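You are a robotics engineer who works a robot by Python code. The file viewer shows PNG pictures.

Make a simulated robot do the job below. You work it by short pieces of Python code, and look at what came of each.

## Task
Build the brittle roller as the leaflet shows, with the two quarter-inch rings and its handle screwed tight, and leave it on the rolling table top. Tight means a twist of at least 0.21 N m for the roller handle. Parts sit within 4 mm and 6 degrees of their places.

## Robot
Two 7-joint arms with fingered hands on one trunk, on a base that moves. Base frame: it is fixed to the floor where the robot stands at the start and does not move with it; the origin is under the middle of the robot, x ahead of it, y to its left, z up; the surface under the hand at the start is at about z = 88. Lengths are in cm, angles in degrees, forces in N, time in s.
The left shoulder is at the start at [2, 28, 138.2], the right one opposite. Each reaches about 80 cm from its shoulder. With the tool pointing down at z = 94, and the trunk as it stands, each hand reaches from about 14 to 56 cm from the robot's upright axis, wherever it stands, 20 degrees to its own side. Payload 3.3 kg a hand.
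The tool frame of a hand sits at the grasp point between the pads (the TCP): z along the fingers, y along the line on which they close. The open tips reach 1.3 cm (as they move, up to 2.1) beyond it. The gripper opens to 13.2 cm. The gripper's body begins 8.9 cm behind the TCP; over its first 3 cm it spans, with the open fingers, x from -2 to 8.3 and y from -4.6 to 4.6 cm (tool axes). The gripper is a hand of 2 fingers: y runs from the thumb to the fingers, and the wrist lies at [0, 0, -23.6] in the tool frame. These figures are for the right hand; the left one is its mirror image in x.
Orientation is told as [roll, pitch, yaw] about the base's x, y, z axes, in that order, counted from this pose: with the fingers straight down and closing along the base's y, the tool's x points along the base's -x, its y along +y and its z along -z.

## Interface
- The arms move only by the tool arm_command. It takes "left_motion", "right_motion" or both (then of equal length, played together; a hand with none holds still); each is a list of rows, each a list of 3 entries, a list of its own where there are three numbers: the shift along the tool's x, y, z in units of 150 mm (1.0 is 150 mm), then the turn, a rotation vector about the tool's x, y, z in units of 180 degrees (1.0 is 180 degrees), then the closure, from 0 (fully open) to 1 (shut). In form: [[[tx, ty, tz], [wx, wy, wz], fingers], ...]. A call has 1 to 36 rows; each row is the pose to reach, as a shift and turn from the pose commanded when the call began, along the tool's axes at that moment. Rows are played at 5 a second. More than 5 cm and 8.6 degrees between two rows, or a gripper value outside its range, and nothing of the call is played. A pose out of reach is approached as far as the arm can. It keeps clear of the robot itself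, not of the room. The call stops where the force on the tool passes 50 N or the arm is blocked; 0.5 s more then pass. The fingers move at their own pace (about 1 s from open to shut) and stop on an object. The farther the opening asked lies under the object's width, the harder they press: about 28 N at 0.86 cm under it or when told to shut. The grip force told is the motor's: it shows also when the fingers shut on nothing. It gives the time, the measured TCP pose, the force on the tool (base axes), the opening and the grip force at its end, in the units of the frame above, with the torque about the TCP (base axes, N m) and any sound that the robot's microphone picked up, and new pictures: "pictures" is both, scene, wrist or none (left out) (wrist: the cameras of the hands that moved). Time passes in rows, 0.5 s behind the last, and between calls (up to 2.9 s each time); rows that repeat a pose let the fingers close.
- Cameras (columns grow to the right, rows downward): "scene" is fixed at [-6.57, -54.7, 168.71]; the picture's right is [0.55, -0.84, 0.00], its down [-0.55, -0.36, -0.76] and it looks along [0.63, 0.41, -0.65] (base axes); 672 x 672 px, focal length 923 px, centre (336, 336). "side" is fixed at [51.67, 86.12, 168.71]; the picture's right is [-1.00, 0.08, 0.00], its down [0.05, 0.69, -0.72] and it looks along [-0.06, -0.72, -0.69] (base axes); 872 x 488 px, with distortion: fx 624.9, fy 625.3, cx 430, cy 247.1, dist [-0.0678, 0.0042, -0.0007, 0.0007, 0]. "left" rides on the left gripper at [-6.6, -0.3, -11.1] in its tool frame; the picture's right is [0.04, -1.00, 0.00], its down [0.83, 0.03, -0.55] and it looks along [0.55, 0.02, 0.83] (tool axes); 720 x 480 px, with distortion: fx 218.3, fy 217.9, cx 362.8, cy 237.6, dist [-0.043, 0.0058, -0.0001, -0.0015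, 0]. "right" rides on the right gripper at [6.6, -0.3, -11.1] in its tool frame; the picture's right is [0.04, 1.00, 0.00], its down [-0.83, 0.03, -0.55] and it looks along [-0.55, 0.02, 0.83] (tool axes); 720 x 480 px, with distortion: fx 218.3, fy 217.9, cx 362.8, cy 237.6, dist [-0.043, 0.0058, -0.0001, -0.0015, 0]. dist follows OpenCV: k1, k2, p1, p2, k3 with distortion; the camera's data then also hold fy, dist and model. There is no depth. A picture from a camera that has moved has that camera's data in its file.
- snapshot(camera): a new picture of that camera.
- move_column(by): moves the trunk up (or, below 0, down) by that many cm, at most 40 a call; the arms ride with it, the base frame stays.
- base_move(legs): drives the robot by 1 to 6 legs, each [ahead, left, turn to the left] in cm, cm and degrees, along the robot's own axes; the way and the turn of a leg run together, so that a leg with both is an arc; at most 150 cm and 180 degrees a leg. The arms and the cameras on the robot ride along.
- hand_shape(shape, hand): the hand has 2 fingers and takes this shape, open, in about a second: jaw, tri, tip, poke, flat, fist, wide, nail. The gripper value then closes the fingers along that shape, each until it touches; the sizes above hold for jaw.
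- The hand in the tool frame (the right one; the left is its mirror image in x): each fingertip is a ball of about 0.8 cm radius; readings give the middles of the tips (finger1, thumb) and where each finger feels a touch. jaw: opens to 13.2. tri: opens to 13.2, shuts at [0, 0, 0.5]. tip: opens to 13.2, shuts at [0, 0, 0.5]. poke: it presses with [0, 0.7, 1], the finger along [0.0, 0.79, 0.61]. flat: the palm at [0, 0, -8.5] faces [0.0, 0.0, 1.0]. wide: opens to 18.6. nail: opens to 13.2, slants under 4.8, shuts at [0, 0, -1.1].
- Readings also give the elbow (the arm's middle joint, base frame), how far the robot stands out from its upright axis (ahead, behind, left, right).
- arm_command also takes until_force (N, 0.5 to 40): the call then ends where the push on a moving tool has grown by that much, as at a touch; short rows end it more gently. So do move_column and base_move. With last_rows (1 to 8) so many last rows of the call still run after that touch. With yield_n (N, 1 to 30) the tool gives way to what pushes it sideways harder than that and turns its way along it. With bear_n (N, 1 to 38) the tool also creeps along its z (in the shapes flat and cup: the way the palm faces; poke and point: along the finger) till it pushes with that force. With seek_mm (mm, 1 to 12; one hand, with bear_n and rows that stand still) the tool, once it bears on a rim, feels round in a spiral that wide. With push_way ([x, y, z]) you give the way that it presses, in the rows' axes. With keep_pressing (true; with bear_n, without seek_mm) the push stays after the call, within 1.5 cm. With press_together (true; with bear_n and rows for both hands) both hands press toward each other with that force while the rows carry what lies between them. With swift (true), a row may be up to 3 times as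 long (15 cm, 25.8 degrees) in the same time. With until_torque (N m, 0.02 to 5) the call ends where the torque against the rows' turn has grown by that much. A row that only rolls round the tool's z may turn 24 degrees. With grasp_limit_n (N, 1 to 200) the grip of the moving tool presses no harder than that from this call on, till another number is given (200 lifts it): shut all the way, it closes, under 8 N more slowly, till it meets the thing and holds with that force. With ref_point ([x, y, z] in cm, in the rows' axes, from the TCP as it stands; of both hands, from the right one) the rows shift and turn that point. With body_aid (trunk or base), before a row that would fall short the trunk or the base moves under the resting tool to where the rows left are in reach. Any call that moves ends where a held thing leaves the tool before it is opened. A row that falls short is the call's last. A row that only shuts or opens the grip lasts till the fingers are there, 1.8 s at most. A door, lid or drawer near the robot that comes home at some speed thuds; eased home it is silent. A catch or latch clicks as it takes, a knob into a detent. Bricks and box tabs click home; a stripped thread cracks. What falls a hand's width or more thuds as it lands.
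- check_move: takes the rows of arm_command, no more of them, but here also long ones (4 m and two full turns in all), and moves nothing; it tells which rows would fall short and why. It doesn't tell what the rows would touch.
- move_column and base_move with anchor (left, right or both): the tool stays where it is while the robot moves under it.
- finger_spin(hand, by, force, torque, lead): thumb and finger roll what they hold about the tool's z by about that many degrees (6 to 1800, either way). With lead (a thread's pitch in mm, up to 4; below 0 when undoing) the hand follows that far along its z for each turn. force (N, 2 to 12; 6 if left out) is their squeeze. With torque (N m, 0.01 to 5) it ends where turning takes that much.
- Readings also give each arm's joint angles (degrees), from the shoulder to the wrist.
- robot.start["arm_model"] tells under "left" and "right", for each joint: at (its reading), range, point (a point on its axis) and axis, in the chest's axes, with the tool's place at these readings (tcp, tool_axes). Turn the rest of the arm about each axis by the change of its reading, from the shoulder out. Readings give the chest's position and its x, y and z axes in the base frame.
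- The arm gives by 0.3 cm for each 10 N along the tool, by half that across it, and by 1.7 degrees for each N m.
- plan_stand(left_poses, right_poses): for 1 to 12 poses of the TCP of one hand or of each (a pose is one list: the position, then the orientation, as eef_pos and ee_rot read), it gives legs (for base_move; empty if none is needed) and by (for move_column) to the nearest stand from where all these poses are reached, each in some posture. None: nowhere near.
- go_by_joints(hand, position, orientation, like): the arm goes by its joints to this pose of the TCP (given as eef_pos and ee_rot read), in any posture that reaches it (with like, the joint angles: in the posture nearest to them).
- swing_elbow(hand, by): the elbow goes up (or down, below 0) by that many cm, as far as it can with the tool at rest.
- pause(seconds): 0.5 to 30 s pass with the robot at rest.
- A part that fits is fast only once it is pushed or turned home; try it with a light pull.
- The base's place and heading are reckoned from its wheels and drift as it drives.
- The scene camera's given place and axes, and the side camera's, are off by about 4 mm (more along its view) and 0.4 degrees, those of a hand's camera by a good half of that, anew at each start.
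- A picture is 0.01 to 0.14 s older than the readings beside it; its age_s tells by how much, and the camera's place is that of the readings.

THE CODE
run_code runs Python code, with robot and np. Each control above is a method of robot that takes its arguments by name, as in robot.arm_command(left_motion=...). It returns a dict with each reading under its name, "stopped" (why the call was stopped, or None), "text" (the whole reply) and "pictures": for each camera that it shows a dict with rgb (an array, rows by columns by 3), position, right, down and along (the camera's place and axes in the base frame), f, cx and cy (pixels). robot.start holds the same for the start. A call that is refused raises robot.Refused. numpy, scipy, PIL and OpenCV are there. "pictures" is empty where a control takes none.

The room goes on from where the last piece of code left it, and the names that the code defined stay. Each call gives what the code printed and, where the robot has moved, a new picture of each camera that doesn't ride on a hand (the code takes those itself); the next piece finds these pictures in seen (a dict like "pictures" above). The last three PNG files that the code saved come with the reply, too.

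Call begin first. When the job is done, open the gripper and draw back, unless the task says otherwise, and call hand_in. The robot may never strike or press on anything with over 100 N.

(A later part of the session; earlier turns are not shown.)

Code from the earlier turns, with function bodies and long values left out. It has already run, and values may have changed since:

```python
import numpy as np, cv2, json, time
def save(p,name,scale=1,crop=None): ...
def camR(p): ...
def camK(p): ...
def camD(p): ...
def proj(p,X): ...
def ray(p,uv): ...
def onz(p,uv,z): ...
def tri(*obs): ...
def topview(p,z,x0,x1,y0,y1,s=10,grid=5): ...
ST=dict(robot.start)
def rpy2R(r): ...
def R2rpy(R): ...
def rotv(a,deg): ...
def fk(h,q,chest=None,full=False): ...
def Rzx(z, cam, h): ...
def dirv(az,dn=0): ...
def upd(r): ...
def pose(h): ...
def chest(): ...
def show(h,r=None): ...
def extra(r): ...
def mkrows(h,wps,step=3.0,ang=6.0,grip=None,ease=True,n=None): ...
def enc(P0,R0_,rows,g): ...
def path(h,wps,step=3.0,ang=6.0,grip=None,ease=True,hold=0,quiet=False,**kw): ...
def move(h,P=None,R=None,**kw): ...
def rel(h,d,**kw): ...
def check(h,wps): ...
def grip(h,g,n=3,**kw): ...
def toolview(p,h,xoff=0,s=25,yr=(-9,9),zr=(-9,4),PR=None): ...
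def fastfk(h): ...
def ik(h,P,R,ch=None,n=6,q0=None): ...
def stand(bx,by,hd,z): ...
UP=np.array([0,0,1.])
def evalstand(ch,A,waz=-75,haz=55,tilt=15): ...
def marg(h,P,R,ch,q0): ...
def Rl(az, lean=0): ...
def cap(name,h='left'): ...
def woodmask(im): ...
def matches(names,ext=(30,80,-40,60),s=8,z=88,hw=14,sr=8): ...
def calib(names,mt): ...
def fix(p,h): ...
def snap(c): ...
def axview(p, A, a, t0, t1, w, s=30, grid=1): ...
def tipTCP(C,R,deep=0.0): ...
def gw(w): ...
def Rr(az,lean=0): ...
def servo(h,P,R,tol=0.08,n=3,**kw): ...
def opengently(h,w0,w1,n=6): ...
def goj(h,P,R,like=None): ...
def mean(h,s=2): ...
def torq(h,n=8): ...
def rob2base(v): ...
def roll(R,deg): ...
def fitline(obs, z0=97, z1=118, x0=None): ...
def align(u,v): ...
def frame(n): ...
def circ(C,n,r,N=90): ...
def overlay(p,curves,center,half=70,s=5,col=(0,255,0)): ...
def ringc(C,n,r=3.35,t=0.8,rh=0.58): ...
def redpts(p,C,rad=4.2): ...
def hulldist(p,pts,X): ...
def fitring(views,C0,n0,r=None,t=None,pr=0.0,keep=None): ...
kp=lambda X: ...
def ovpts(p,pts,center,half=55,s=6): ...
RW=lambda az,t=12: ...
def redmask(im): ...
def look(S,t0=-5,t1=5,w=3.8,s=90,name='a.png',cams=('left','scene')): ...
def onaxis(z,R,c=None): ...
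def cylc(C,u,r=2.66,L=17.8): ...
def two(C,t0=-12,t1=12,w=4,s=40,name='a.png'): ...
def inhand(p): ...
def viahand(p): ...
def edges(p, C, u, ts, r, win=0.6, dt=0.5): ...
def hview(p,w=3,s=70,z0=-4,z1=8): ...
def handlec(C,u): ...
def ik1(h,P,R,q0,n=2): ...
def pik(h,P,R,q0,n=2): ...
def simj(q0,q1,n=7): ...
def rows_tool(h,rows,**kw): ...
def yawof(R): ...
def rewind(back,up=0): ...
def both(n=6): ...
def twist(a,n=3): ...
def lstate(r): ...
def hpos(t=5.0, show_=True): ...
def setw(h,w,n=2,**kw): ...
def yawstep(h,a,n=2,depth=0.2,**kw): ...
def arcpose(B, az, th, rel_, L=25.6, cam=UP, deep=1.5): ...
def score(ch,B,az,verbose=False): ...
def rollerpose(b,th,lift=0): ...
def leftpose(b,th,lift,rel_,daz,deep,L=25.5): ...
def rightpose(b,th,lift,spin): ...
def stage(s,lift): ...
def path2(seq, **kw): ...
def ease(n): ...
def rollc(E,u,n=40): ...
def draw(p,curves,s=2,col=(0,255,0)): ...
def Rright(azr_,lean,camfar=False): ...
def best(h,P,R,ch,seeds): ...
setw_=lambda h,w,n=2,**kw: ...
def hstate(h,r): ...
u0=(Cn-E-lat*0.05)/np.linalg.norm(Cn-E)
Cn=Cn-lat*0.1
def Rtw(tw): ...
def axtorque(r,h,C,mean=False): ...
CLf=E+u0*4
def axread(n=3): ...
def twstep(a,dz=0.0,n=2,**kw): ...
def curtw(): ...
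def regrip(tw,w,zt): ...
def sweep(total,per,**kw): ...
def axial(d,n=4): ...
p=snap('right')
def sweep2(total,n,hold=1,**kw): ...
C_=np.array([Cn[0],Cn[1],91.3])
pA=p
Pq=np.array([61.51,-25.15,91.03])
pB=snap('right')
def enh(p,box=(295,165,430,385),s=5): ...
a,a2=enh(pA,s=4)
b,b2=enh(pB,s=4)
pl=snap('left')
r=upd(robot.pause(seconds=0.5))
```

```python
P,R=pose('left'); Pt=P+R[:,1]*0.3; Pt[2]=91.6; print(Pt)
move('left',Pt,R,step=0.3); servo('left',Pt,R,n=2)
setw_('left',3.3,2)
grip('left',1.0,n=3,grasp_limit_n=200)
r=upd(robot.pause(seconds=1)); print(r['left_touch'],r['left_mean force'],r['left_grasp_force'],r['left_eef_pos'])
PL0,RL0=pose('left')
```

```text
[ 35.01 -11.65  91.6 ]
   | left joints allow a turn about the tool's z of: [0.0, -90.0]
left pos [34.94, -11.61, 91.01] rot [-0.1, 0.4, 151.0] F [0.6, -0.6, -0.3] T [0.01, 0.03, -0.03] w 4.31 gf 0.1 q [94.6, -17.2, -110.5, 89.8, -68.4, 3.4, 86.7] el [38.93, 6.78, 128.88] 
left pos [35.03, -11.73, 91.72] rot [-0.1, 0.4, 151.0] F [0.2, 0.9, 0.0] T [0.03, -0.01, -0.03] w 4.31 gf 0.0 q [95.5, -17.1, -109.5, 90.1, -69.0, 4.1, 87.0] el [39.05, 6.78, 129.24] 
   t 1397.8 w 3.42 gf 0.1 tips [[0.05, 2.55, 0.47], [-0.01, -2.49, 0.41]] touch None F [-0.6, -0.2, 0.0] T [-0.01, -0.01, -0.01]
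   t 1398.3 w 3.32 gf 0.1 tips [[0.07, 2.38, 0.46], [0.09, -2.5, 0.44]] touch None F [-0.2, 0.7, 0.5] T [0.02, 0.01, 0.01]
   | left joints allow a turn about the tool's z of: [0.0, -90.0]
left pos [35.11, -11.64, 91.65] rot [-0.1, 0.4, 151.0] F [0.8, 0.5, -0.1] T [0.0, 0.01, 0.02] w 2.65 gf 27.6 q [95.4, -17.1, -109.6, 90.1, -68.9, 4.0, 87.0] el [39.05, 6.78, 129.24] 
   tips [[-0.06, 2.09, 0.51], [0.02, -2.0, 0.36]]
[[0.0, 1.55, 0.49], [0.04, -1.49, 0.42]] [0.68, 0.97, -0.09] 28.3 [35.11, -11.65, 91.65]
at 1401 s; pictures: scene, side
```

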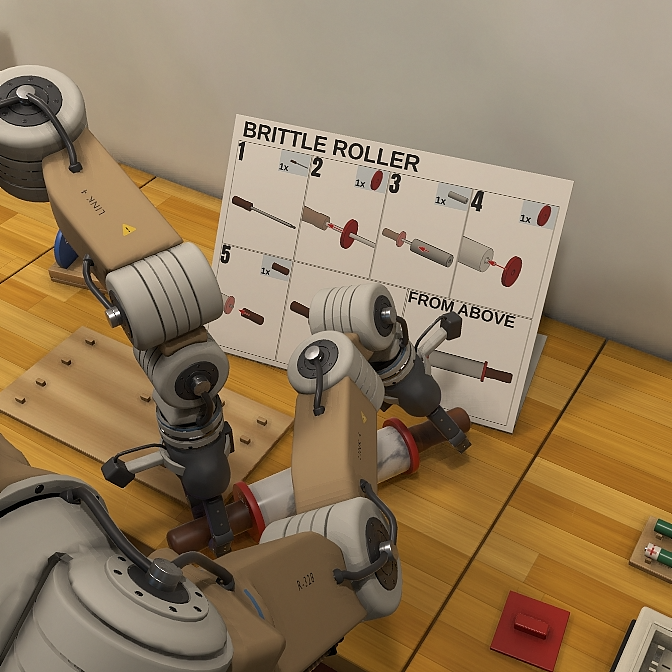

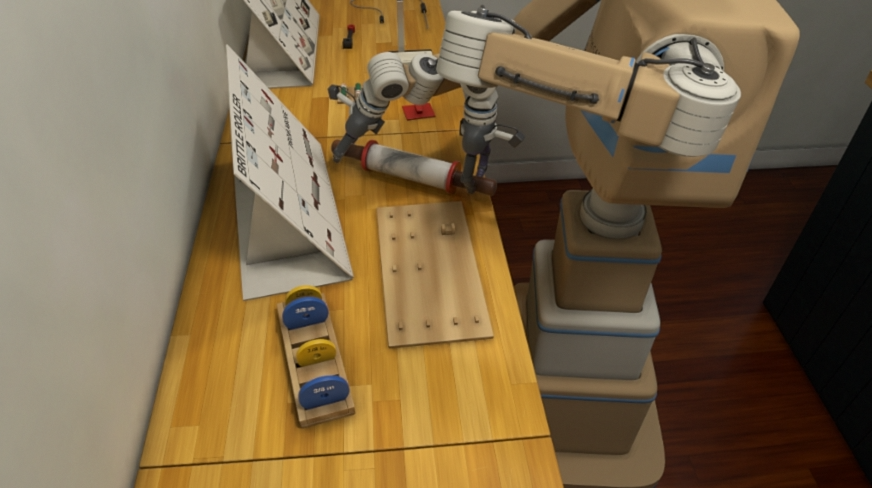

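```python
lat=np.cross(UP,u0)
def sample(p,X):
    uv=np.array([proj(p,x) for x in X.reshape(-1,3)],np.float32).reshape(X.shape[:-1]+(2,)) if False else None
    Pc=np.array(p['position']); Rm=np.array([p['right'],p['down'],p['along']]); Y=(X-Pc)@Rm.T
    x=Y[...,0]/Y[...,2]; y=Y[...,1]/Y[...,2]; k1,k2,p1,p2,k3=p.get('dist',[0]*5); r2=x*x+y*y; f=1+k1*r2+k2*r2*r2
    xd=x*f+2*p1*x*y+p2*(r2+2*x*x); yd=y*f+p1*(r2+2*y*y)+2*p2*x*y
    return cv2.remap(p['rgb'].astype(np.float32),(p['f']*xd+p['cx']).astype(np.float32),(p.get('fy',p['f'])*yd+p['cy']).astype(np.float32),cv2.INTER_LINEAR)
def fitaxis(p,C):
    # lateral offset and half width of handle silhouette, in plane through C facing camera
    v=np.array(p['position'])-C; v-=u0*(v@u0); dist=np.linalg.norm(v); v/=dist; w=np.cross(v,u0)
    s=np.linspace(-3,3,301); t=np.linspace(1.0,1.9,8)
    im=sample(p,C+t[:,None,None]*u0+s[None,:,None]*w).mean(0); g=im[:,1]; d=np.gradient(cv2.GaussianBlur(g[None],(0,0),2)[0])
    i0=np.argmin(d[20:130])+20; i1=np.argmax(d[170:280])+170
    return C+w*(s[i0]+s[i1])/2,(s[i1]-s[i0])/2,v,w
def unwrap(p,C,t0=-1.6,t1=1.9):
    C2,hw,v,w=fitaxis(p,C); th=np.radians(np.arange(-100,101,1.0)); t=np.linspace(t1,t0,70)
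    n=np.cos(th)[:,None]*UP+np.sin(th)[:,None]*lat   # + = toward lat = tightening direction
    im=sample(p,C2+t[:,None,None]*u0+1.53*n[None]); vis=(n@v)>0.55
    return im,vis,hw
def grain(ps,C):
    out=[]
    for p in ps:
        im,vis,hw=unwrap(p,C); d=np.log(np.maximum(im[...,0]-im[...,2],3)); 
        m=vis.astype(np.float32)[None].repeat(len(d),0)
        lo=cv2.GaussianBlur(d*m,(0,0),14)/np.maximum(cv2.GaussianBlur(m,(0,0),14),1e-3); hp=cv2.GaussianBlur((d-lo)*m,(0,0),1.0)
        e=np.clip(128+hp*700,0,255)*m; out.append(np.hstack([np.dstack([e]*3),np.clip(im*2,0,255)*m[...,None]]).astype(np.uint8))
    return np.vstack(out)
def views(tws=(-10,5,20)):
    setw_('right',4.5,2); ps=[]
    C_=np.array([Cn[0],Cn[1],91.2])
    for tw in tws:
        move('right',tipTCP(C_,Rtw(tw)),Rtw(tw),step=0.3,ang=4,quiet=True); robot.pause(seconds=0.5); ps.append(snap('right'))
    return ps
Cq=Cn-lat*0.1
vs0=views()
save(grain([pA,pB]+vs0,Cq),'a.png',scale=2.5)
```

```text
   t 1401.3 w 4.44 gf 0.2 tips [[0.03, 2.96, 0.57], [0.04, -3.13, 0.48]] touch None F [0.0, 0.3, 1.4] T [0.03, -0.02, -0.04]
   t 1401.8 w 4.44 gf 0.0 tips [[0.03, 2.96, 0.57], [0.04, -3.13, 0.48]] touch None F [0.4, 0.1, -0.4] T [-0.04, 0.03, 0.02]
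at 1407 s; pictures: scene, side, a.png
```

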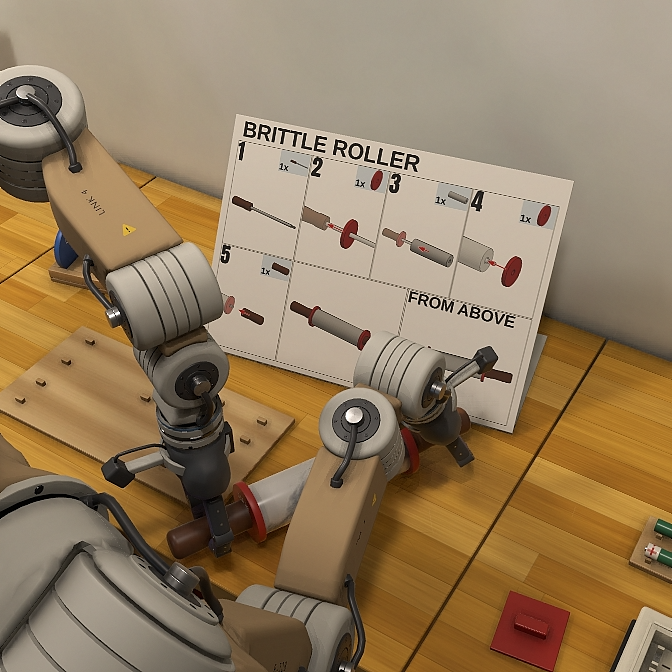

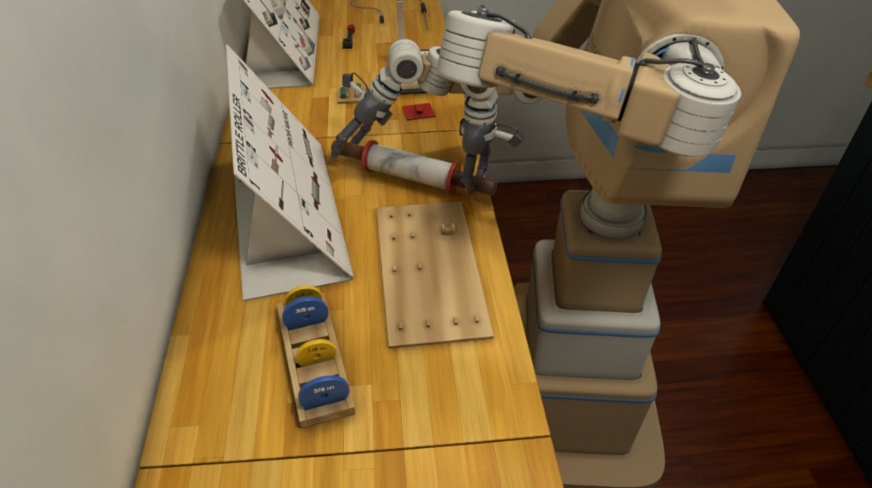

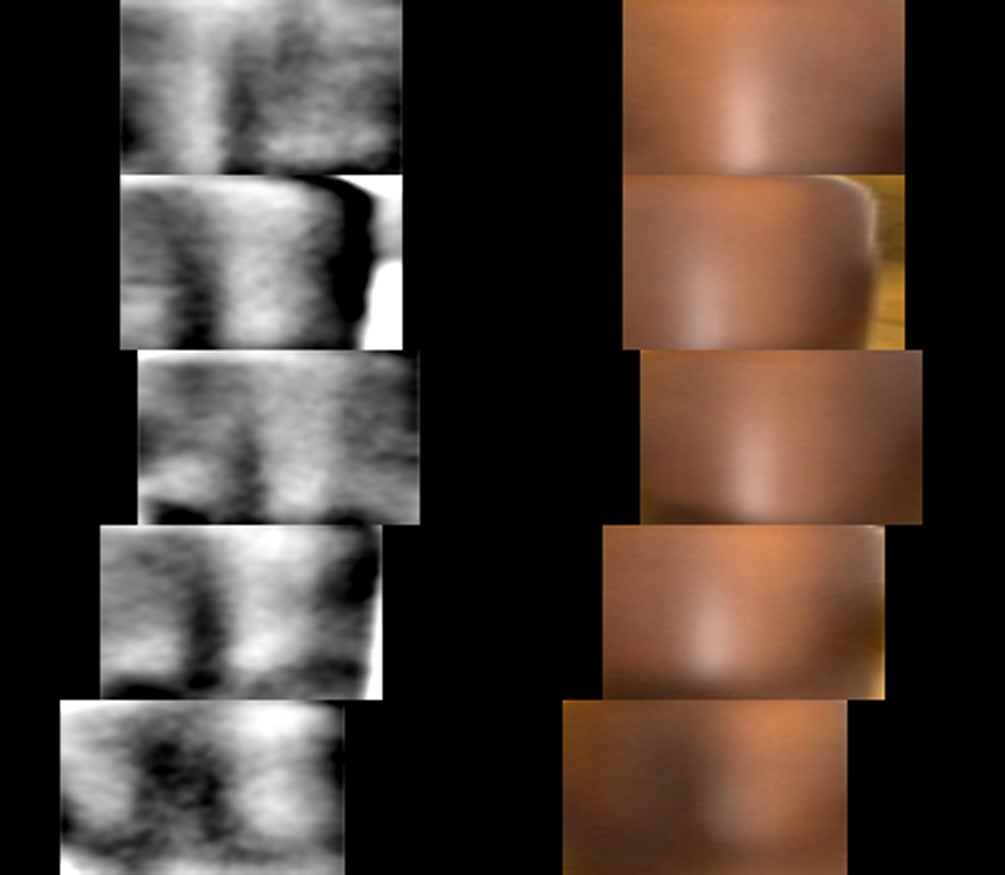

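```python
def view1():
    setw_('right',4.5,2); C_=np.array([Cn[0],Cn[1],91.2]); tw=-10
    move('right',tipTCP(C_,Rtw(tw)),Rtw(tw),step=0.3,ang=4,quiet=True); servo('right',tipTCP(C_,Rtw(tw)),Rtw(tw),tol=0.08,n=2); robot.pause(seconds=0.5)
    return snap('right')
def cmp(ps,box=(300,160,425,385),s=3):
    x0,y0,x1,y1=box; o=[];o2=[]
    for p in ps:
        im=p['rgb'][y0:y1,x0:x1].astype(np.float32); d=cv2.GaussianBlur(im[...,0]-im[...,2],(0,0),0.9)
        o.append(cv2.resize(cv2.applyColorMap(np.clip(d*4,0,255).astype(np.uint8),cv2.COLORMAP_TURBO)[...,::-1],None,fx=s,fy=s,interpolation=cv2.INTER_CUBIC))
        o2.append(cv2.resize(np.clip(im*2.2,0,255).astype(np.uint8),None,fx=s,fy=s,interpolation=cv2.INTER_CUBIC))
    return np.vstack([np.hstack(o),np.hstack(o2)])
g0=view1()
regrip(22,2.2,91.2)
for k in range(3):
    r=sweep(-11,1.1)
g1=view1()
save(cmp([g0,g1]),'a.png')
```

```text
t 1407.6 w 4.44 gf 0.0 tips [[0.03, 2.96, 0.57], [0.04, -3.13, 0.48]] touch None F [0.4, -0.4, -0.1] T [0.0, 0.0, -0.01]
   t 1408.1 w 4.44 gf 0.1 tips [[0.03, 2.96, 0.57], [0.04, -3.13, 0.48]] touch None F [-0.1, 0.5, 0.4] T [0.02, -0.01, 0.02]
right pos [61.58, -25.31, 91.73] rot [11.8, 29.4, 158.2] F [-0.2, 0.7, 0.0] T [-0.01, 0.04, 0.03] w 4.44 gf 0.0 q [50.5, -10.6, -50.3, 52.4, 19.5, -89.2, 131.2] el [28.99, -29.53, 111.15] 
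   t 1412.6 w 4.28 gf 0.1 tips [[0.03, 2.96, 0.57], [-0.02, -2.99, 0.46]] touch None F [0.5, -1.1, 0.0] T [-0.01, -0.04, 0.01]
   t 1413.1 w 4.28 gf 0.0 tips [[0.03, 2.96, 0.57], [-0.02, -2.99, 0.46]] touch None F [-0.6, -1.1, 0.3] T [0.02, -0.02, 0.0]
right pos [61.53, -25.44, 91.48] rot [-24.7, 27.9, 140.2] F [0.6, -0.6, -0.2] T [0.03, 0.01, 0.01] w 4.28 gf 0.1 q [27.4, -8.2, -19.6, 83.4, 12.4, -74.6, 123.6] el [21.19, -30.71, 103.47] 
   t 1418.1 w 3.54 gf 0.1 tips [[0.0, 2.57, 0.53], [-0.06, -2.63, 0.44]] touch None F [0.4, 0.1, -1.4] T [-0.02, -0.02, -0.03]
   t 1418.6 w 3.72 gf 0.0 tips [[0.0, 2.57, 0.53], [-0.09, -2.75, 0.42]] touch None F [-0.4, 0.2, -0.5] T [0.03, -0.02, -0.02]
   t 1419.7 w 2.78 gf 19.2 tips [[-0.01, 2.29, 0.5], [-0.02, -2.23, 0.44]] touch None F [0.7, 0.9, -0.4] T [-0.02, 0.01, -0.01]
   t 1420.2 w 2.77 gf 17.8 tips [[-0.01, 2.29, 0.5], [0.04, -2.12, 0.44]] touch None F [0.4, 0.6, -0.1] T [-0.02, 0.03, -0.04]
turned -10.9 T -0.02 TL 0.03 F [1.4, -1.3, -0.3] gf 19.0 no stop
   | right joints allow a turn about the tool's z of: [40.0, -360.0]
turned -10.7 T 0.07 TL -0.02 F [-0.3, -0.9, -1.4] gf 18.8 no stop
   | right joints allow a turn about the tool's z of: [50.0, -360.0]
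turned -10.9 T 0.06 TL -0.04 F [-0.9, 0.5, -2.2] gf 18.0 no stop
   | right joints allow a turn about the tool's z of: [20.0, -250.0]
   t 1430.1 w 4.6 gf 0.0 tips [[0.03, 2.94, 0.47], [-0.07, -3.13, 0.35]] touch None F [0.4, 0.8, 0.4] T [0.01, -0.01, -0.02]
   t 1430.6 w 4.6 gf 0.0 tips [[0.03, 2.94, 0.47], [-0.07, -3.13, 0.35]] touch None F [-0.3, 0.7, -0.8] T [0.0, 0.01, 0.01]
right pos [61.69, -25.33, 91.55] rot [11.6, 30.0, 158.1] F [0.5, 0.9, 0.3] T [0.02, 0.03, 0.03] w 4.6 gf 0.0 q [50.1, -10.1, -50.8, 53.3, 20.5, -89.1, 130.9] el [29.32, -29.81, 110.82]
at 1433 s; pictures: scene, side, a.png
```

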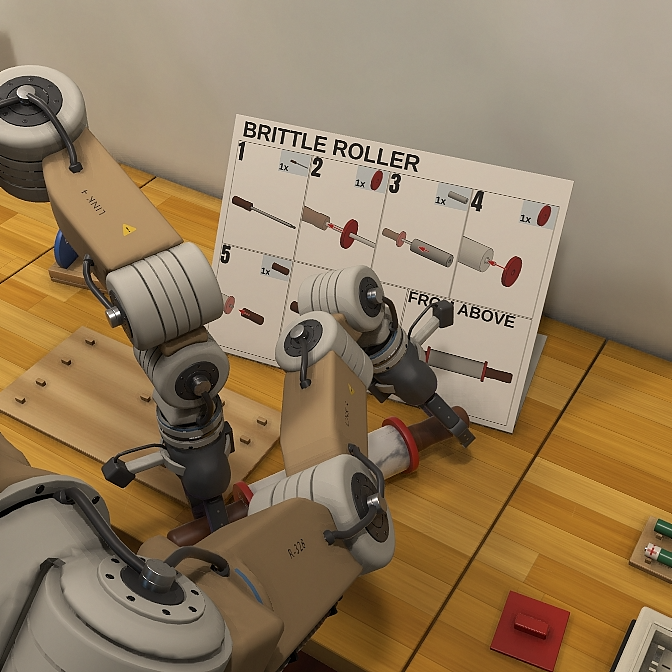

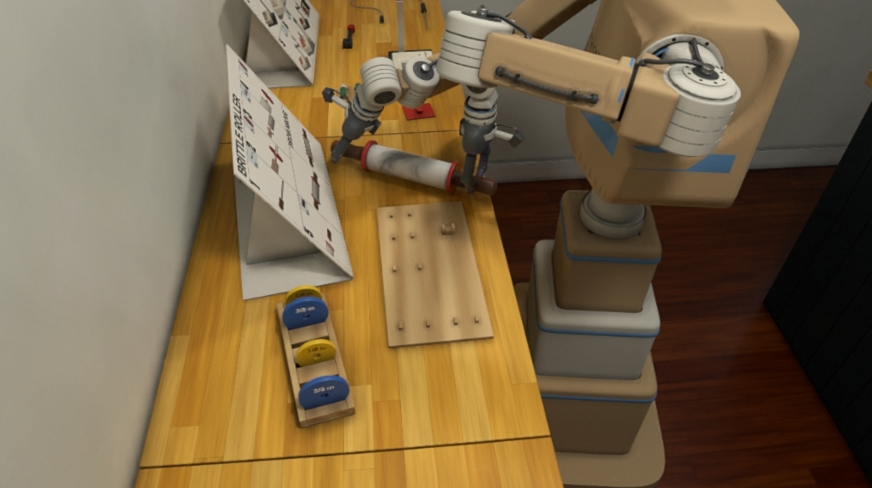

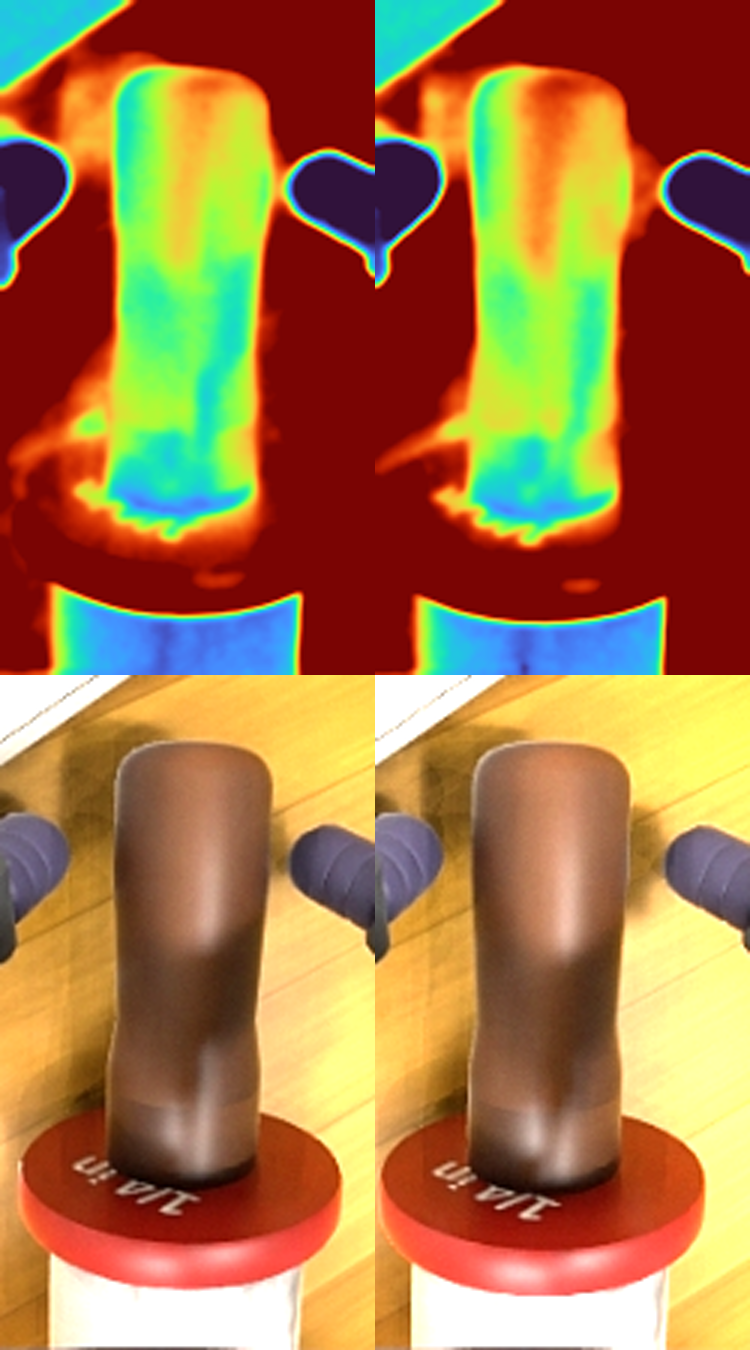

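```python
def hardstroke(tw0=26,total=-42,n=4,ut=0.30,zt=91.22,w=2.1):
    regrip(tw0,w,zt)
    for i in range(2):
        r=upd(robot.pause(seconds=0.5)); b=axtorque(r,'right',Cn)
    print('base',round(b,2),round(axtorque(r,'left',CLf),2),r['right_contact_force'],r['right_grip_width'],r['right_eef_pos'],'L',r['left_eef_pos'],r['left_grasp_force'])
    if np.linalg.norm(r['right_contact_force'])<7 and r['right_grip_width']>2.7:
        r=sweep2(total,n,until_torque=ut,swift=abs(total/n)>8.5)
        print(r['time_s'],r['right_eef_pos'],r['right_grip_width'],'L',r['left_eef_pos'],r['left_grasp_force'],r['left_contact_force'])
hardstroke()
g2=view1()
save(cmp([g0,g1,g2]),'a.png')
```

```text
t 1433.4 w 4.42 gf 0.0 tips [[-0.01, 2.86, 0.42], [0.05, -3.0, 0.43]] touch None F [-0.8, 0.1, 0.0] T [0.01, -0.01, -0.01]
   t 1433.9 w 4.46 gf 0.1 tips [[-0.01, 2.86, 0.42], [0.05, -3.0, 0.43]] touch None F [-0.5, 0.2, -0.1] T [0.01, 0.0, 0.02]
right pos [61.59, -25.42, 91.63] rot [-29.8, 26.5, 138.1] F [0.2, 0.1, -0.1] T [0.02, 0.02, -0.04] w 4.46 gf 0.0 q [25.4, -8.5, -12.9, 85.1, -1.4, -72.1, 132.1] el [20.56, -30.73, 103.11] 
   t 1439.4 w 3.38 gf 0.1 tips [[0.03, 2.46, 0.51], [0.01, -2.58, 0.51]] touch None F [0.4, -0.6, -0.9] T [-0.04, -0.02, -0.03]
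   t 1439.9 w 3.44 gf 0.0 tips [[-0.01, 2.55, 0.68], [0.01, -2.58, 0.51]] touch None F [0.2, 0.2, -0.2] T [-0.01, 0.01, -0.02]
   t 1441.4 w 2.68 gf 18.8 tips [[0.02, 2.28, 0.52], [-0.03, -2.26, 0.48]] touch None F [1.6, 0.1, 0.7] T [-0.02, 0.0, -0.01]
   t 1441.9 w 2.67 gf 18.8 tips [[0.03, 2.27, 0.61], [-0.01, -2.03, 0.48]] touch None F [0.3, 1.3, 0.1] T [0.0, 0.05, -0.02]
base 0.01 0.03 [-0.4, -0.2, 0.1] 2.66 [61.71, -25.41, 91.49] L [35.11, -11.68, 91.66] 28.0
   t 1444.2 w 4.42 gf 0.0 tips [[-0.01, 3.06, 0.58], [0.03, -3.12, 0.5]] touch None F [0.4, -0.6, -0.6] T [-0.01, 0.0, 0.02]
   t 1444.7 w 4.42 gf 0.1 tips [[-0.01, 3.06, 0.58], [0.03, -3.12, 0.5]] touch None F [0.7, -0.3, -0.1] T [-0.02, -0.01, -0.01]
right pos [61.57, -25.03, 91.63] rot [11.6, 29.7, 158.3] F [0.0, -0.4, 0.7] T [0.02, -0.01, 0.02] w 4.42 gf 0.0 q [50.5, -9.3, -49.8, 54.4, 10.6, -89.9, 139.3] el [28.96, -30.2, 111.13]
at 1449 s; pictures: scene, side, a.png
```

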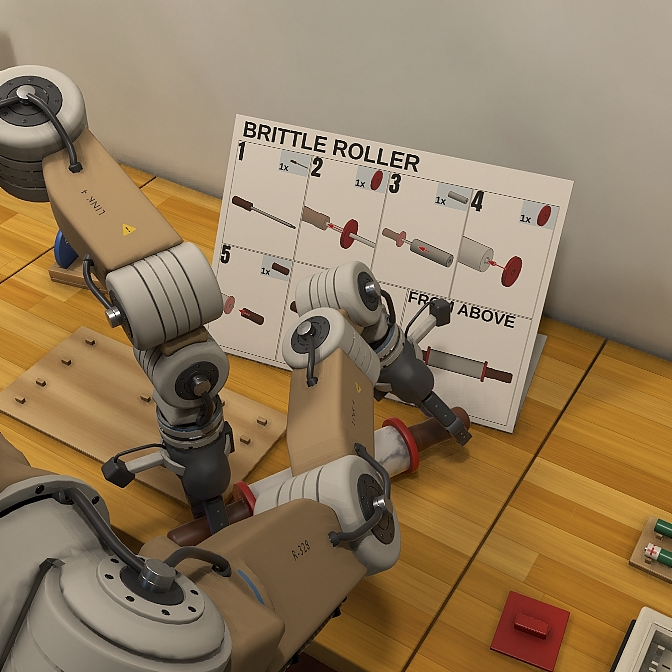

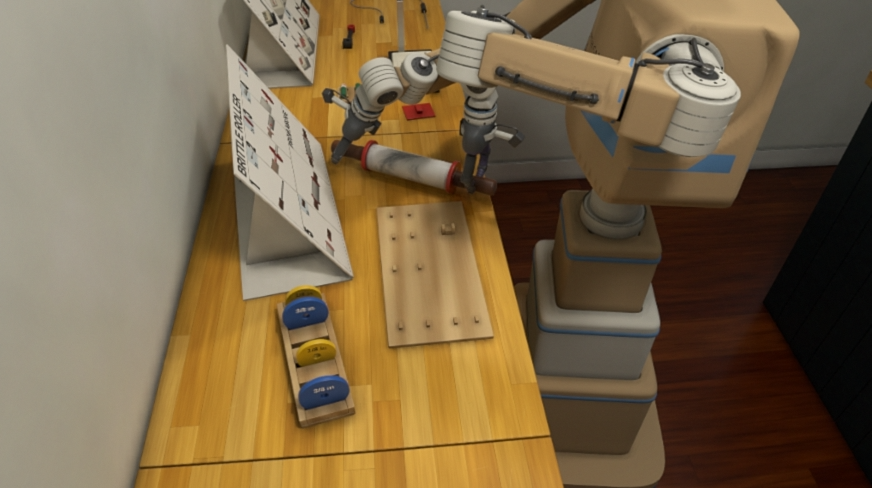

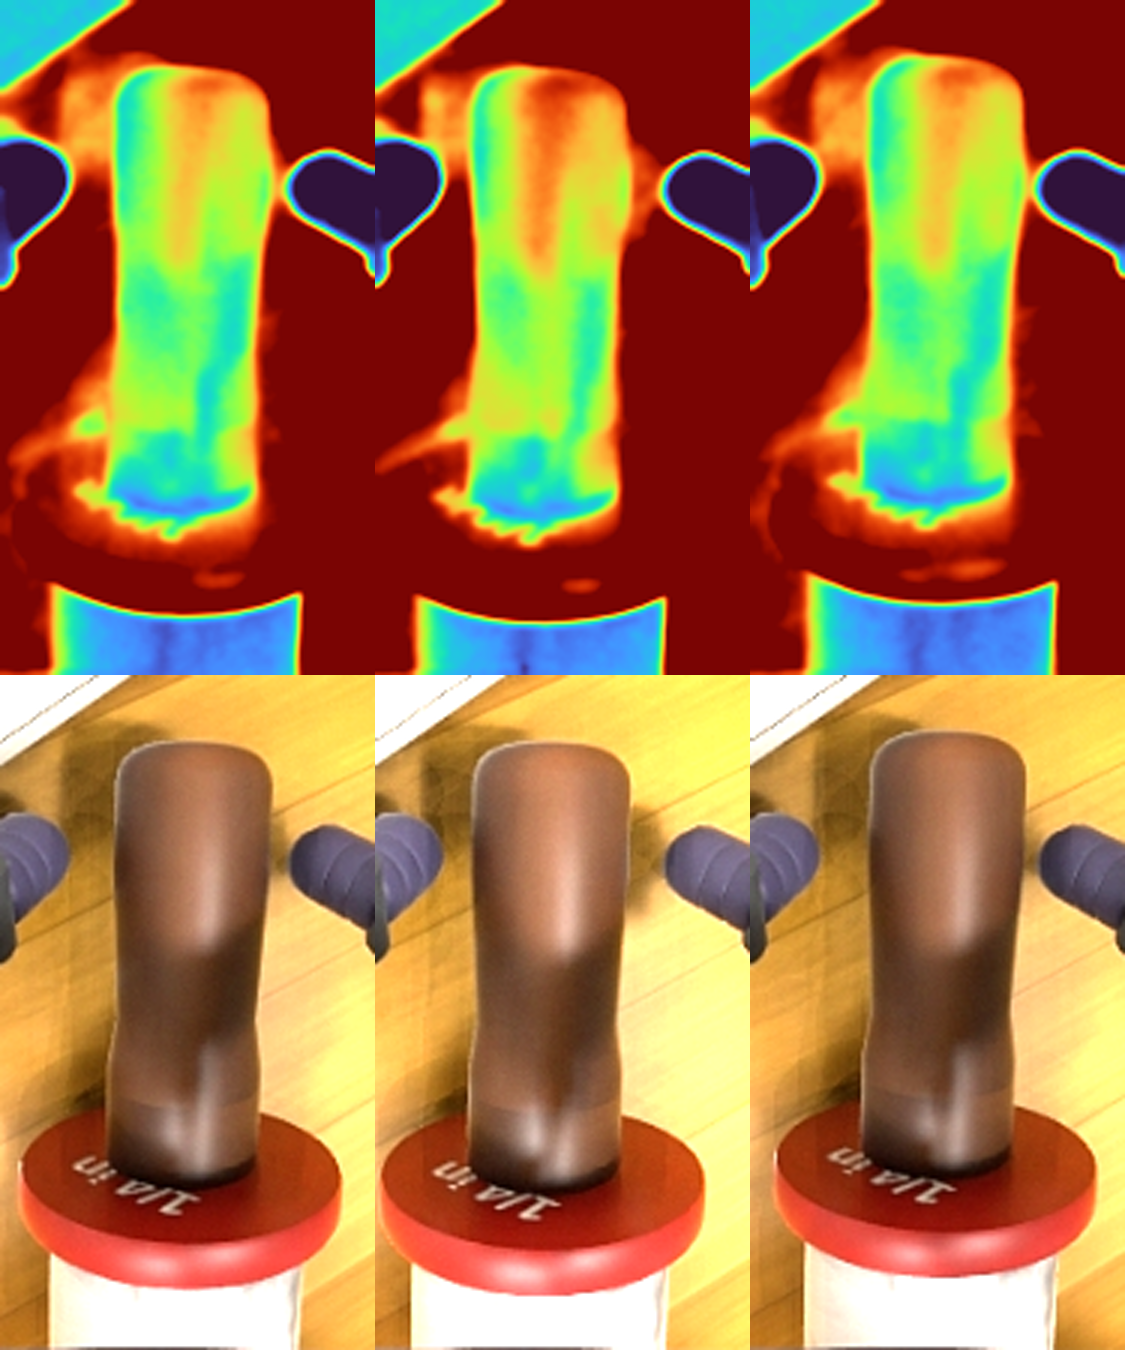

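```python
hardstroke(zt=91.38,tw0=24,total=-38,n=4)
g3=view1()
save(cmp([g0,g2,g3]),'a.png')
```

```text
t 1449.6 w 4.25 gf 0.1 tips [[-0.01, 3.06, 0.58], [0.02, -3.04, 0.45]] touch None F [-0.3, 0.9, -0.1] T [-0.01, -0.01, 0.05]
   t 1450.1 w 4.25 gf 0.1 tips [[-0.01, 3.06, 0.58], [0.02, -3.04, 0.45]] touch None F [-0.2, 0.4, -0.4] T [0.0, 0.02, 0.04]
right pos [61.52, -25.45, 91.82] rot [-27.4, 27.3, 138.9] F [1.0, 0.3, -0.5] T [0.04, 0.0, -0.01] w 4.24 gf 0.0 q [26.2, -8.3, -16.1, 85.0, 4.7, -73.7, 128.6] el [20.91, -30.72, 103.44] 
   t 1455.0 w 3.55 gf 0.0 tips [[0.0, 2.55, 0.5], [0.03, -2.61, 0.55]] touch None F [-0.2, -0.4, -0.6] T [-0.01, 0.0, -0.02]
   t 1455.5 w 3.68 gf 0.0 tips [[0.0, 2.55, 0.5], [-0.01, -2.75, 0.46]] touch None F [-0.4, -0.8, -0.5] T [-0.03, 0.0, -0.01]
   t 1456.6 w 2.7 gf 17.5 tips [[-0.02, 2.37, 0.58], [-0.06, -2.16, 0.48]] touch None F [-0.8, -0.2, 0.4] T [-0.02, -0.03, -0.01]
   t 1457.1 w 2.75 gf 20.6 tips [[-0.06, 2.45, 0.52], [0.08, -2.04, 0.5]] touch None F [0.4, 0.2, -0.1] T [-0.03, 0.0, 0.02]
base 0.0 -0.04 [-0.4, 0.3, 0.4] 2.75 [61.42, -25.34, 91.77] L [35.1, -11.68, 91.66] 27.6
turned -20.1 T 0.09 TL -0.03 F [-0.5, -0.2, 0.3] gf 19.6 stopped in row 3 (right hand): the torque grew by the amount asked; the commanded pose is now the measured one
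   | right joints allow a turn about the tool's z of: [60.0, -360.0]
   | stopped in row 3 (right hand): the torque grew by the amount asked; the commanded pose is now the measured one
1459.4 [61.51, -25.2, 91.66] 2.69 L [35.06, -11.71, 91.56] 28.1 [-0.3, 0.4, 0.3]
   t 1460.5 w 4.43 gf 0.0 tips [[-0.01, 2.94, 0.52], [0.0, -3.05, 0.51]] touch None F [0.8, -0.5, 0.3] T [-0.01, 0.01, -0.01]
   t 1461.0 w 4.43 gf 0.0 tips [[-0.01, 2.94, 0.52], [0.0, -3.05, 0.51]] touch None F [0.1, 0.3, -0.5] T [0.0, -0.01, 0.02]
right pos [61.57, -25.2, 91.79] rot [11.7, 29.4, 158.2] F [-0.5, 0.0, 0.1] T [-0.01, -0.01, 0.01] w 4.43 gf 0.0 q [50.4, -9.6, -50.1, 54.1, 15.0, -90.0, 135.3] el [29.23, -30.19, 111.01]
at 1465 s; pictures: scene, side, a.png
```

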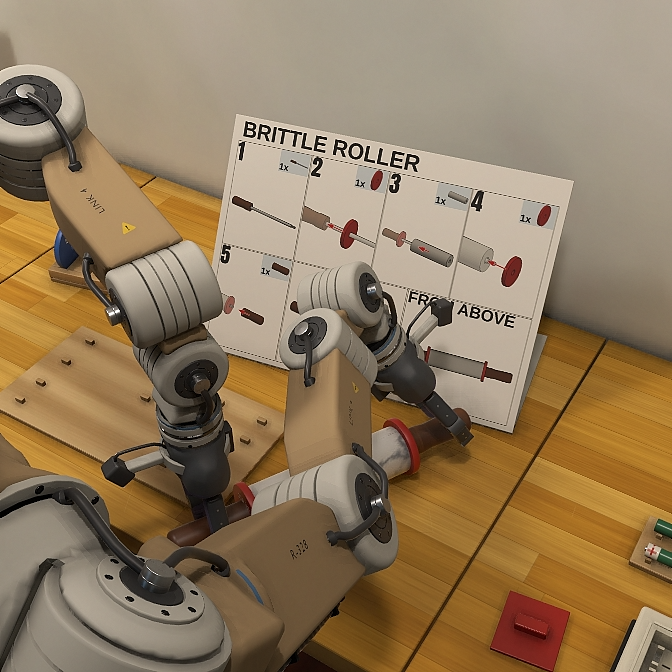

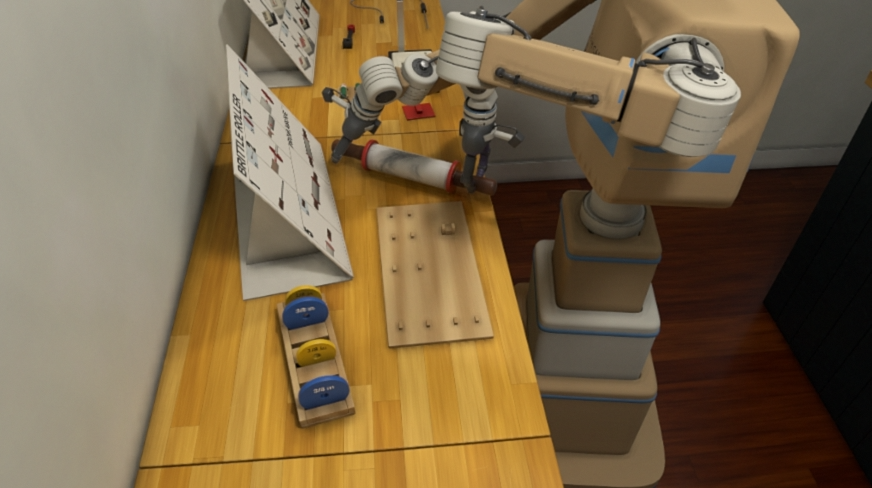

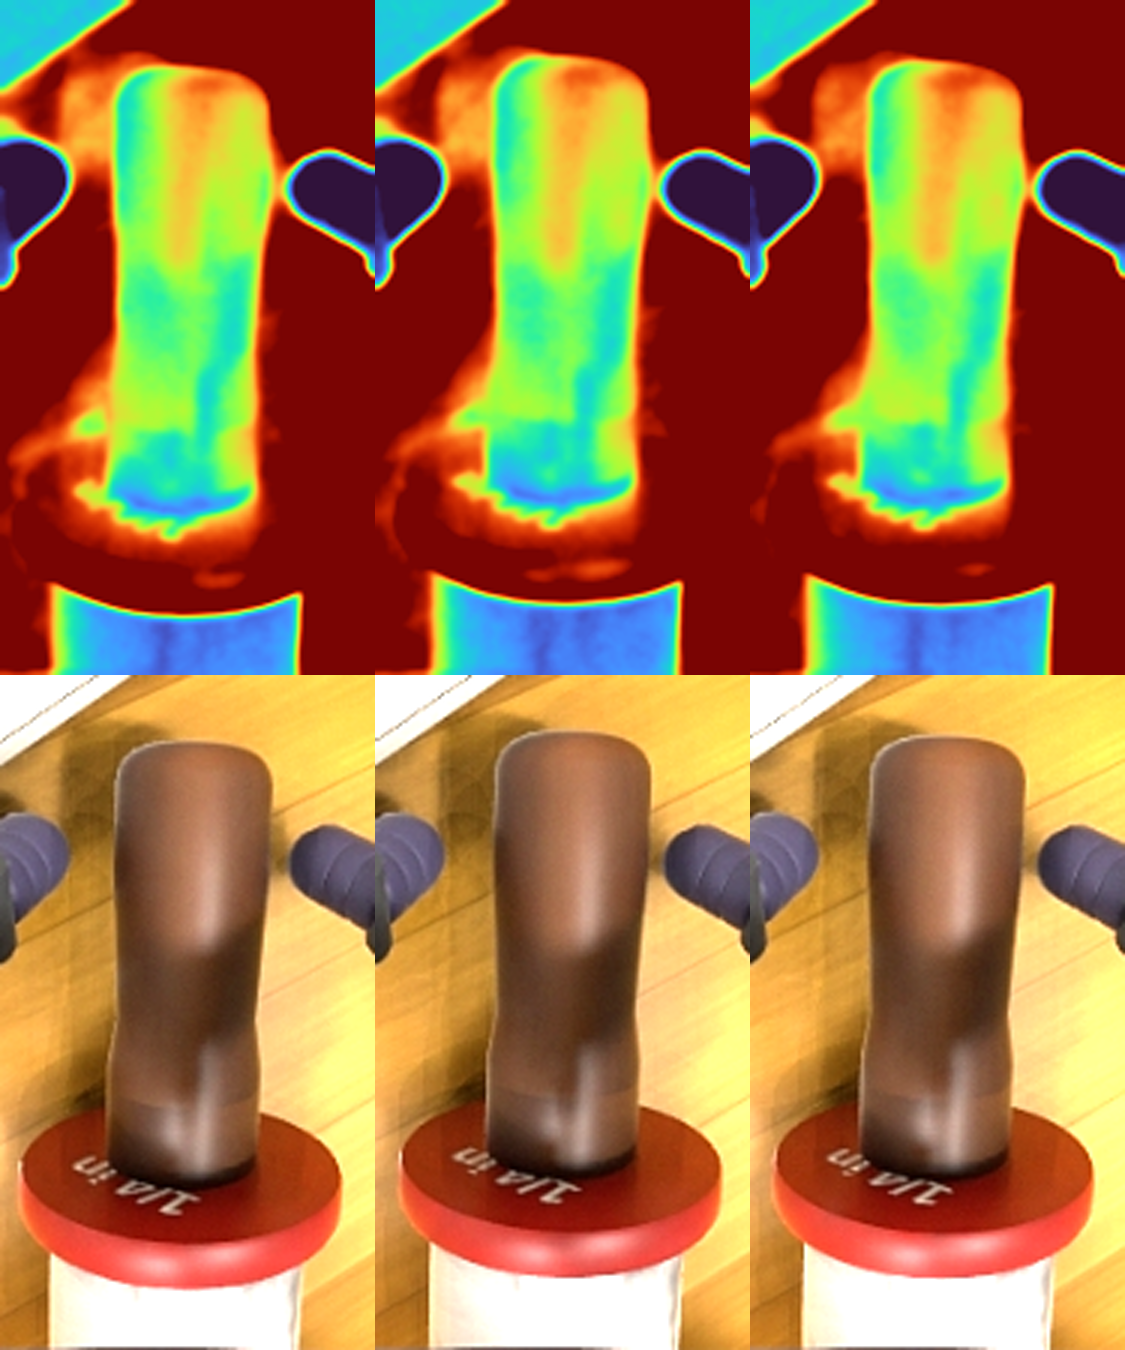

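```python
for h in ('left','right'):
    m=robot.start['arm_model'][h]
    js=m['joints'] if 'joints' in m else m
    try: print(h,[j['range'] for j in js])
    except Exception as e: print(m)
PL,RL=pose('left')
for d in (-8,-16,-24):
    print(d); check('left',[(PL+np.array([1.3,2.3,0.5])*(-d/24),rotv(UP,d)@RL)])
```

```text
{'at': [109.22, 46.28, -107.02, 104.5, -83.8, 11.77, -123.06], 'range': [[-66.0, 170.0], [-23.0, 147.0], [-147.0, 147.0], [2.0, 144.0], [-84.0, 84.0], [-115.0, 115.0], [-172.0, 172.0]], 'point': [[1.48, 21.18, 0.13], [1.48, 27.79, 0.14], [7.18, 34.1, 2.16], [22.58, 46.96, 6.74], [36.03, 32.22, 5.29], [37.29, 33.02, -1.63], [37.34, 33.04, -7.13]], 'axis': [[0.0, -1.0, -0.0017], [-0.3327, -0.0016, 0.943], [-0.6517, -0.7224, -0.2311], [0.1187, 0.2039, -0.9718], [-0.8186, -0.5338, -0.212], [-0.5459, 0.8379, -0.002], [-0.0079, -0.0027, 1.0]], 'slides': [False, False, False, False, False, False, False], 'tcp': [37.48, 33.09, -25.26], 'tool_axes': [[-1.0, -0.0004, -0.0079], [-0.0005, 1.0, 0.0027], [0.0079, 0.0027, -1.0]]}
{'at': [137.74, -12.11, -125.5, 67.84, -65.68, 59.68, 77.87], 'range': [[-66.0, 170.0], [-23.0, 147.0], [-147.0, 147.0], [2.0, 144.0], [-84.0, 84.0], [-115.0, 115.0], [-172.0, 172.0]], 'point': [[1.48, -21.65, 0.06], [1.48, -28.25, 0.05], [7.2, -26.43, 6.39], [21.45, -19.92, 19.75], [33.53, -4.06, 18.19], [39.53, -5.33, 14.66], [39.57, -5.32, 9.16]], 'axis': [[0.0, -1.0, -0.0017], [0.7426, 0.0011, -0.6697], [0.6548, 0.2086, 0.7264], [-0.6861, 0.5671, 0.4557], [0.4869, -0.1074, 0.8668], [0.2099, 0.9777, 0.0032], [0.0076, 0.0017, -1.0]], 'slides': [False, False, False, False, False, False, False], 'tcp': [39.71, -5.29, -8.97], 'tool_axes': [[-1.0, -0.0003, -0.0076], [-0.0003, 1.0, 0.0017], [0.0076, 0.0017, -1.0]]}
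-8
1 every row is in reach
left fingertips at the last pose, as now bent (base frame): [[34.3, -12.6, 91.3], [36.7, -9.3, 91.4]]
-16
2 every row is in reach
left fingertips at the last pose, as now bent (base frame): [[34.5, -11.6, 91.5], [37.4, -8.7, 91.6]]
-24
2 every row is in reach
left fingertips at the last pose, as now bent (base frame): [[34.7, -10.6, 91.7], [38.0, -8.1, 91.8]]
at 1465 s; pictures: scene, side
```

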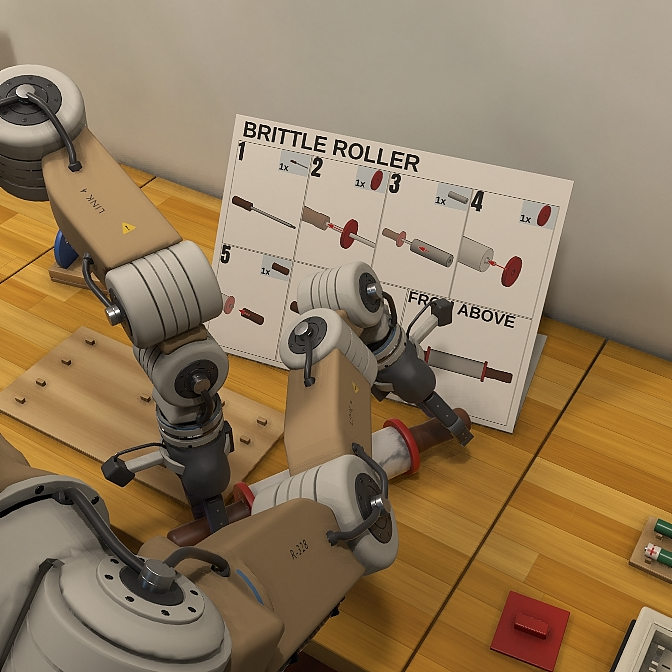

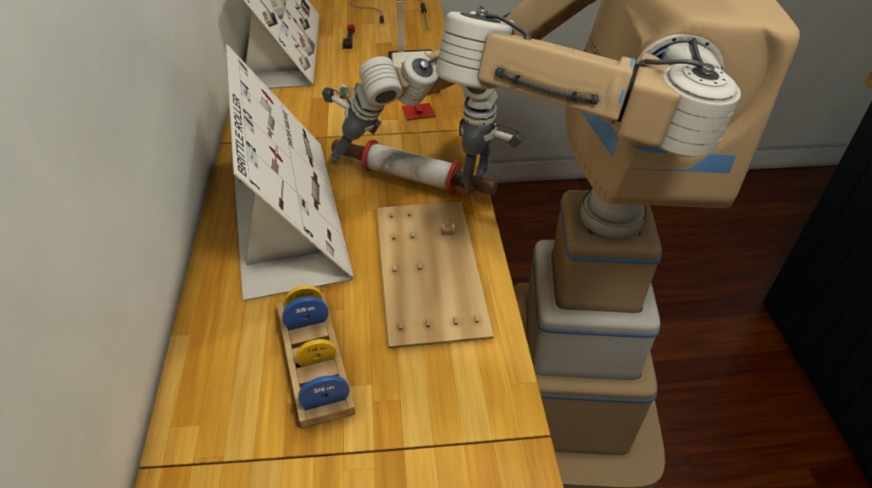

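```python
regrip(0,2.1,90.85)
r=upd(robot.pause(seconds=2)); print(r['right_mean force'],r['left_mean force'],r['right_grip_width'],r['right_grasp_force'],r['right_eef_pos'])
PL,RL=pose('left'); PR,RR=pose('right')
def rig(s,lift=0.0,d=-23.4,sh=np.array([1.3,2.3,0])):
    Q=rotv(UP,d*s); o=PL.copy()
    return (o+sh*s+UP*lift,Q@RL),(o+Q@(PR-o)+sh*s+UP*lift,Q@RR)
print(rig(1))
check('right',[rig(s,0.6)[1] for s in (0.25,0.5,0.75,1)])
p=snap('right'); save(p,'a.png',scale=1.5)
```

```text
t 1465.5 w 4.3 gf 0.0 tips [[0.04, 2.86, 0.46], [-0.04, -2.97, 0.45]] touch None F [0.9, -0.2, 0.0] T [-0.02, 0.0, 0.0]
   t 1466.0 w 4.29 gf 0.0 tips [[0.04, 2.86, 0.46], [-0.04, -2.97, 0.45]] touch None F [-0.3, 0.5, 0.4] T [0.0, 0.0, -0.01]
right pos [61.39, -25.27, 91.17] rot [0.0, 30.2, 152.5] F [-0.5, -0.2, 0.1] T [-0.02, 0.01, 0.0] w 4.29 gf 0.0 q [43.2, -5.2, -43.9, 66.6, 16.6, -86.4, 133.4] el [27.25, -32.07, 108.46] 
   t 1469.1 w 3.4 gf 0.0 tips [[-0.07, 2.44, 0.45], [-0.09, -2.5, 0.36]] touch None F [-0.2, 0.3, -1.0] T [-0.02, 0.02, 0.02]
   t 1469.6 w 3.54 gf 0.0 tips [[0.06, 2.62, 0.45], [0.0, -2.62, 0.5]] touch None F [0.2, 0.5, -0.3] T [-0.01, -0.02, 0.05]
   t 1471.6 w 2.69 gf 19.4 tips [[0.1, 2.36, 0.47], [0.04, -2.05, 0.46]] touch None F [-0.4, 0.5, -0.9] T [-0.01, 0.04, 0.02]
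   t 1472.1 w 2.69 gf 18.4 tips [[0.1, 2.36, 0.47], [0.05, -1.94, 0.34]] touch None F [-0.1, 0.2, -0.2] T [-0.01, 0.04, -0.04]
[0.02, -0.21, -0.8] [-1.41, 0.56, -0.02] 2.46 13.8 [61.53, -25.14, 91.02]
((array([36.36, -9.49, 91.57]), array([[ 0.61, -0.79, -0.  ],
       [-0.79, -0.61, -0.01],
       [ 0.01,  0.01, -1.  ]])), (array([ 55.35, -32.25,  91.02]), array([[ 0.55, -0.78,  0.32],
       [-0.67, -0.63, -0.39],
       [ 0.5 ,  0.  , -0.87]])))
4 every row is in reach
right fingertips at the last pose, as now bent (base frame): [[53.8, -33.9, 91.3], [56.9, -31.4, 91.4]]
at 1474 s; pictures: scene, side, a.png
```

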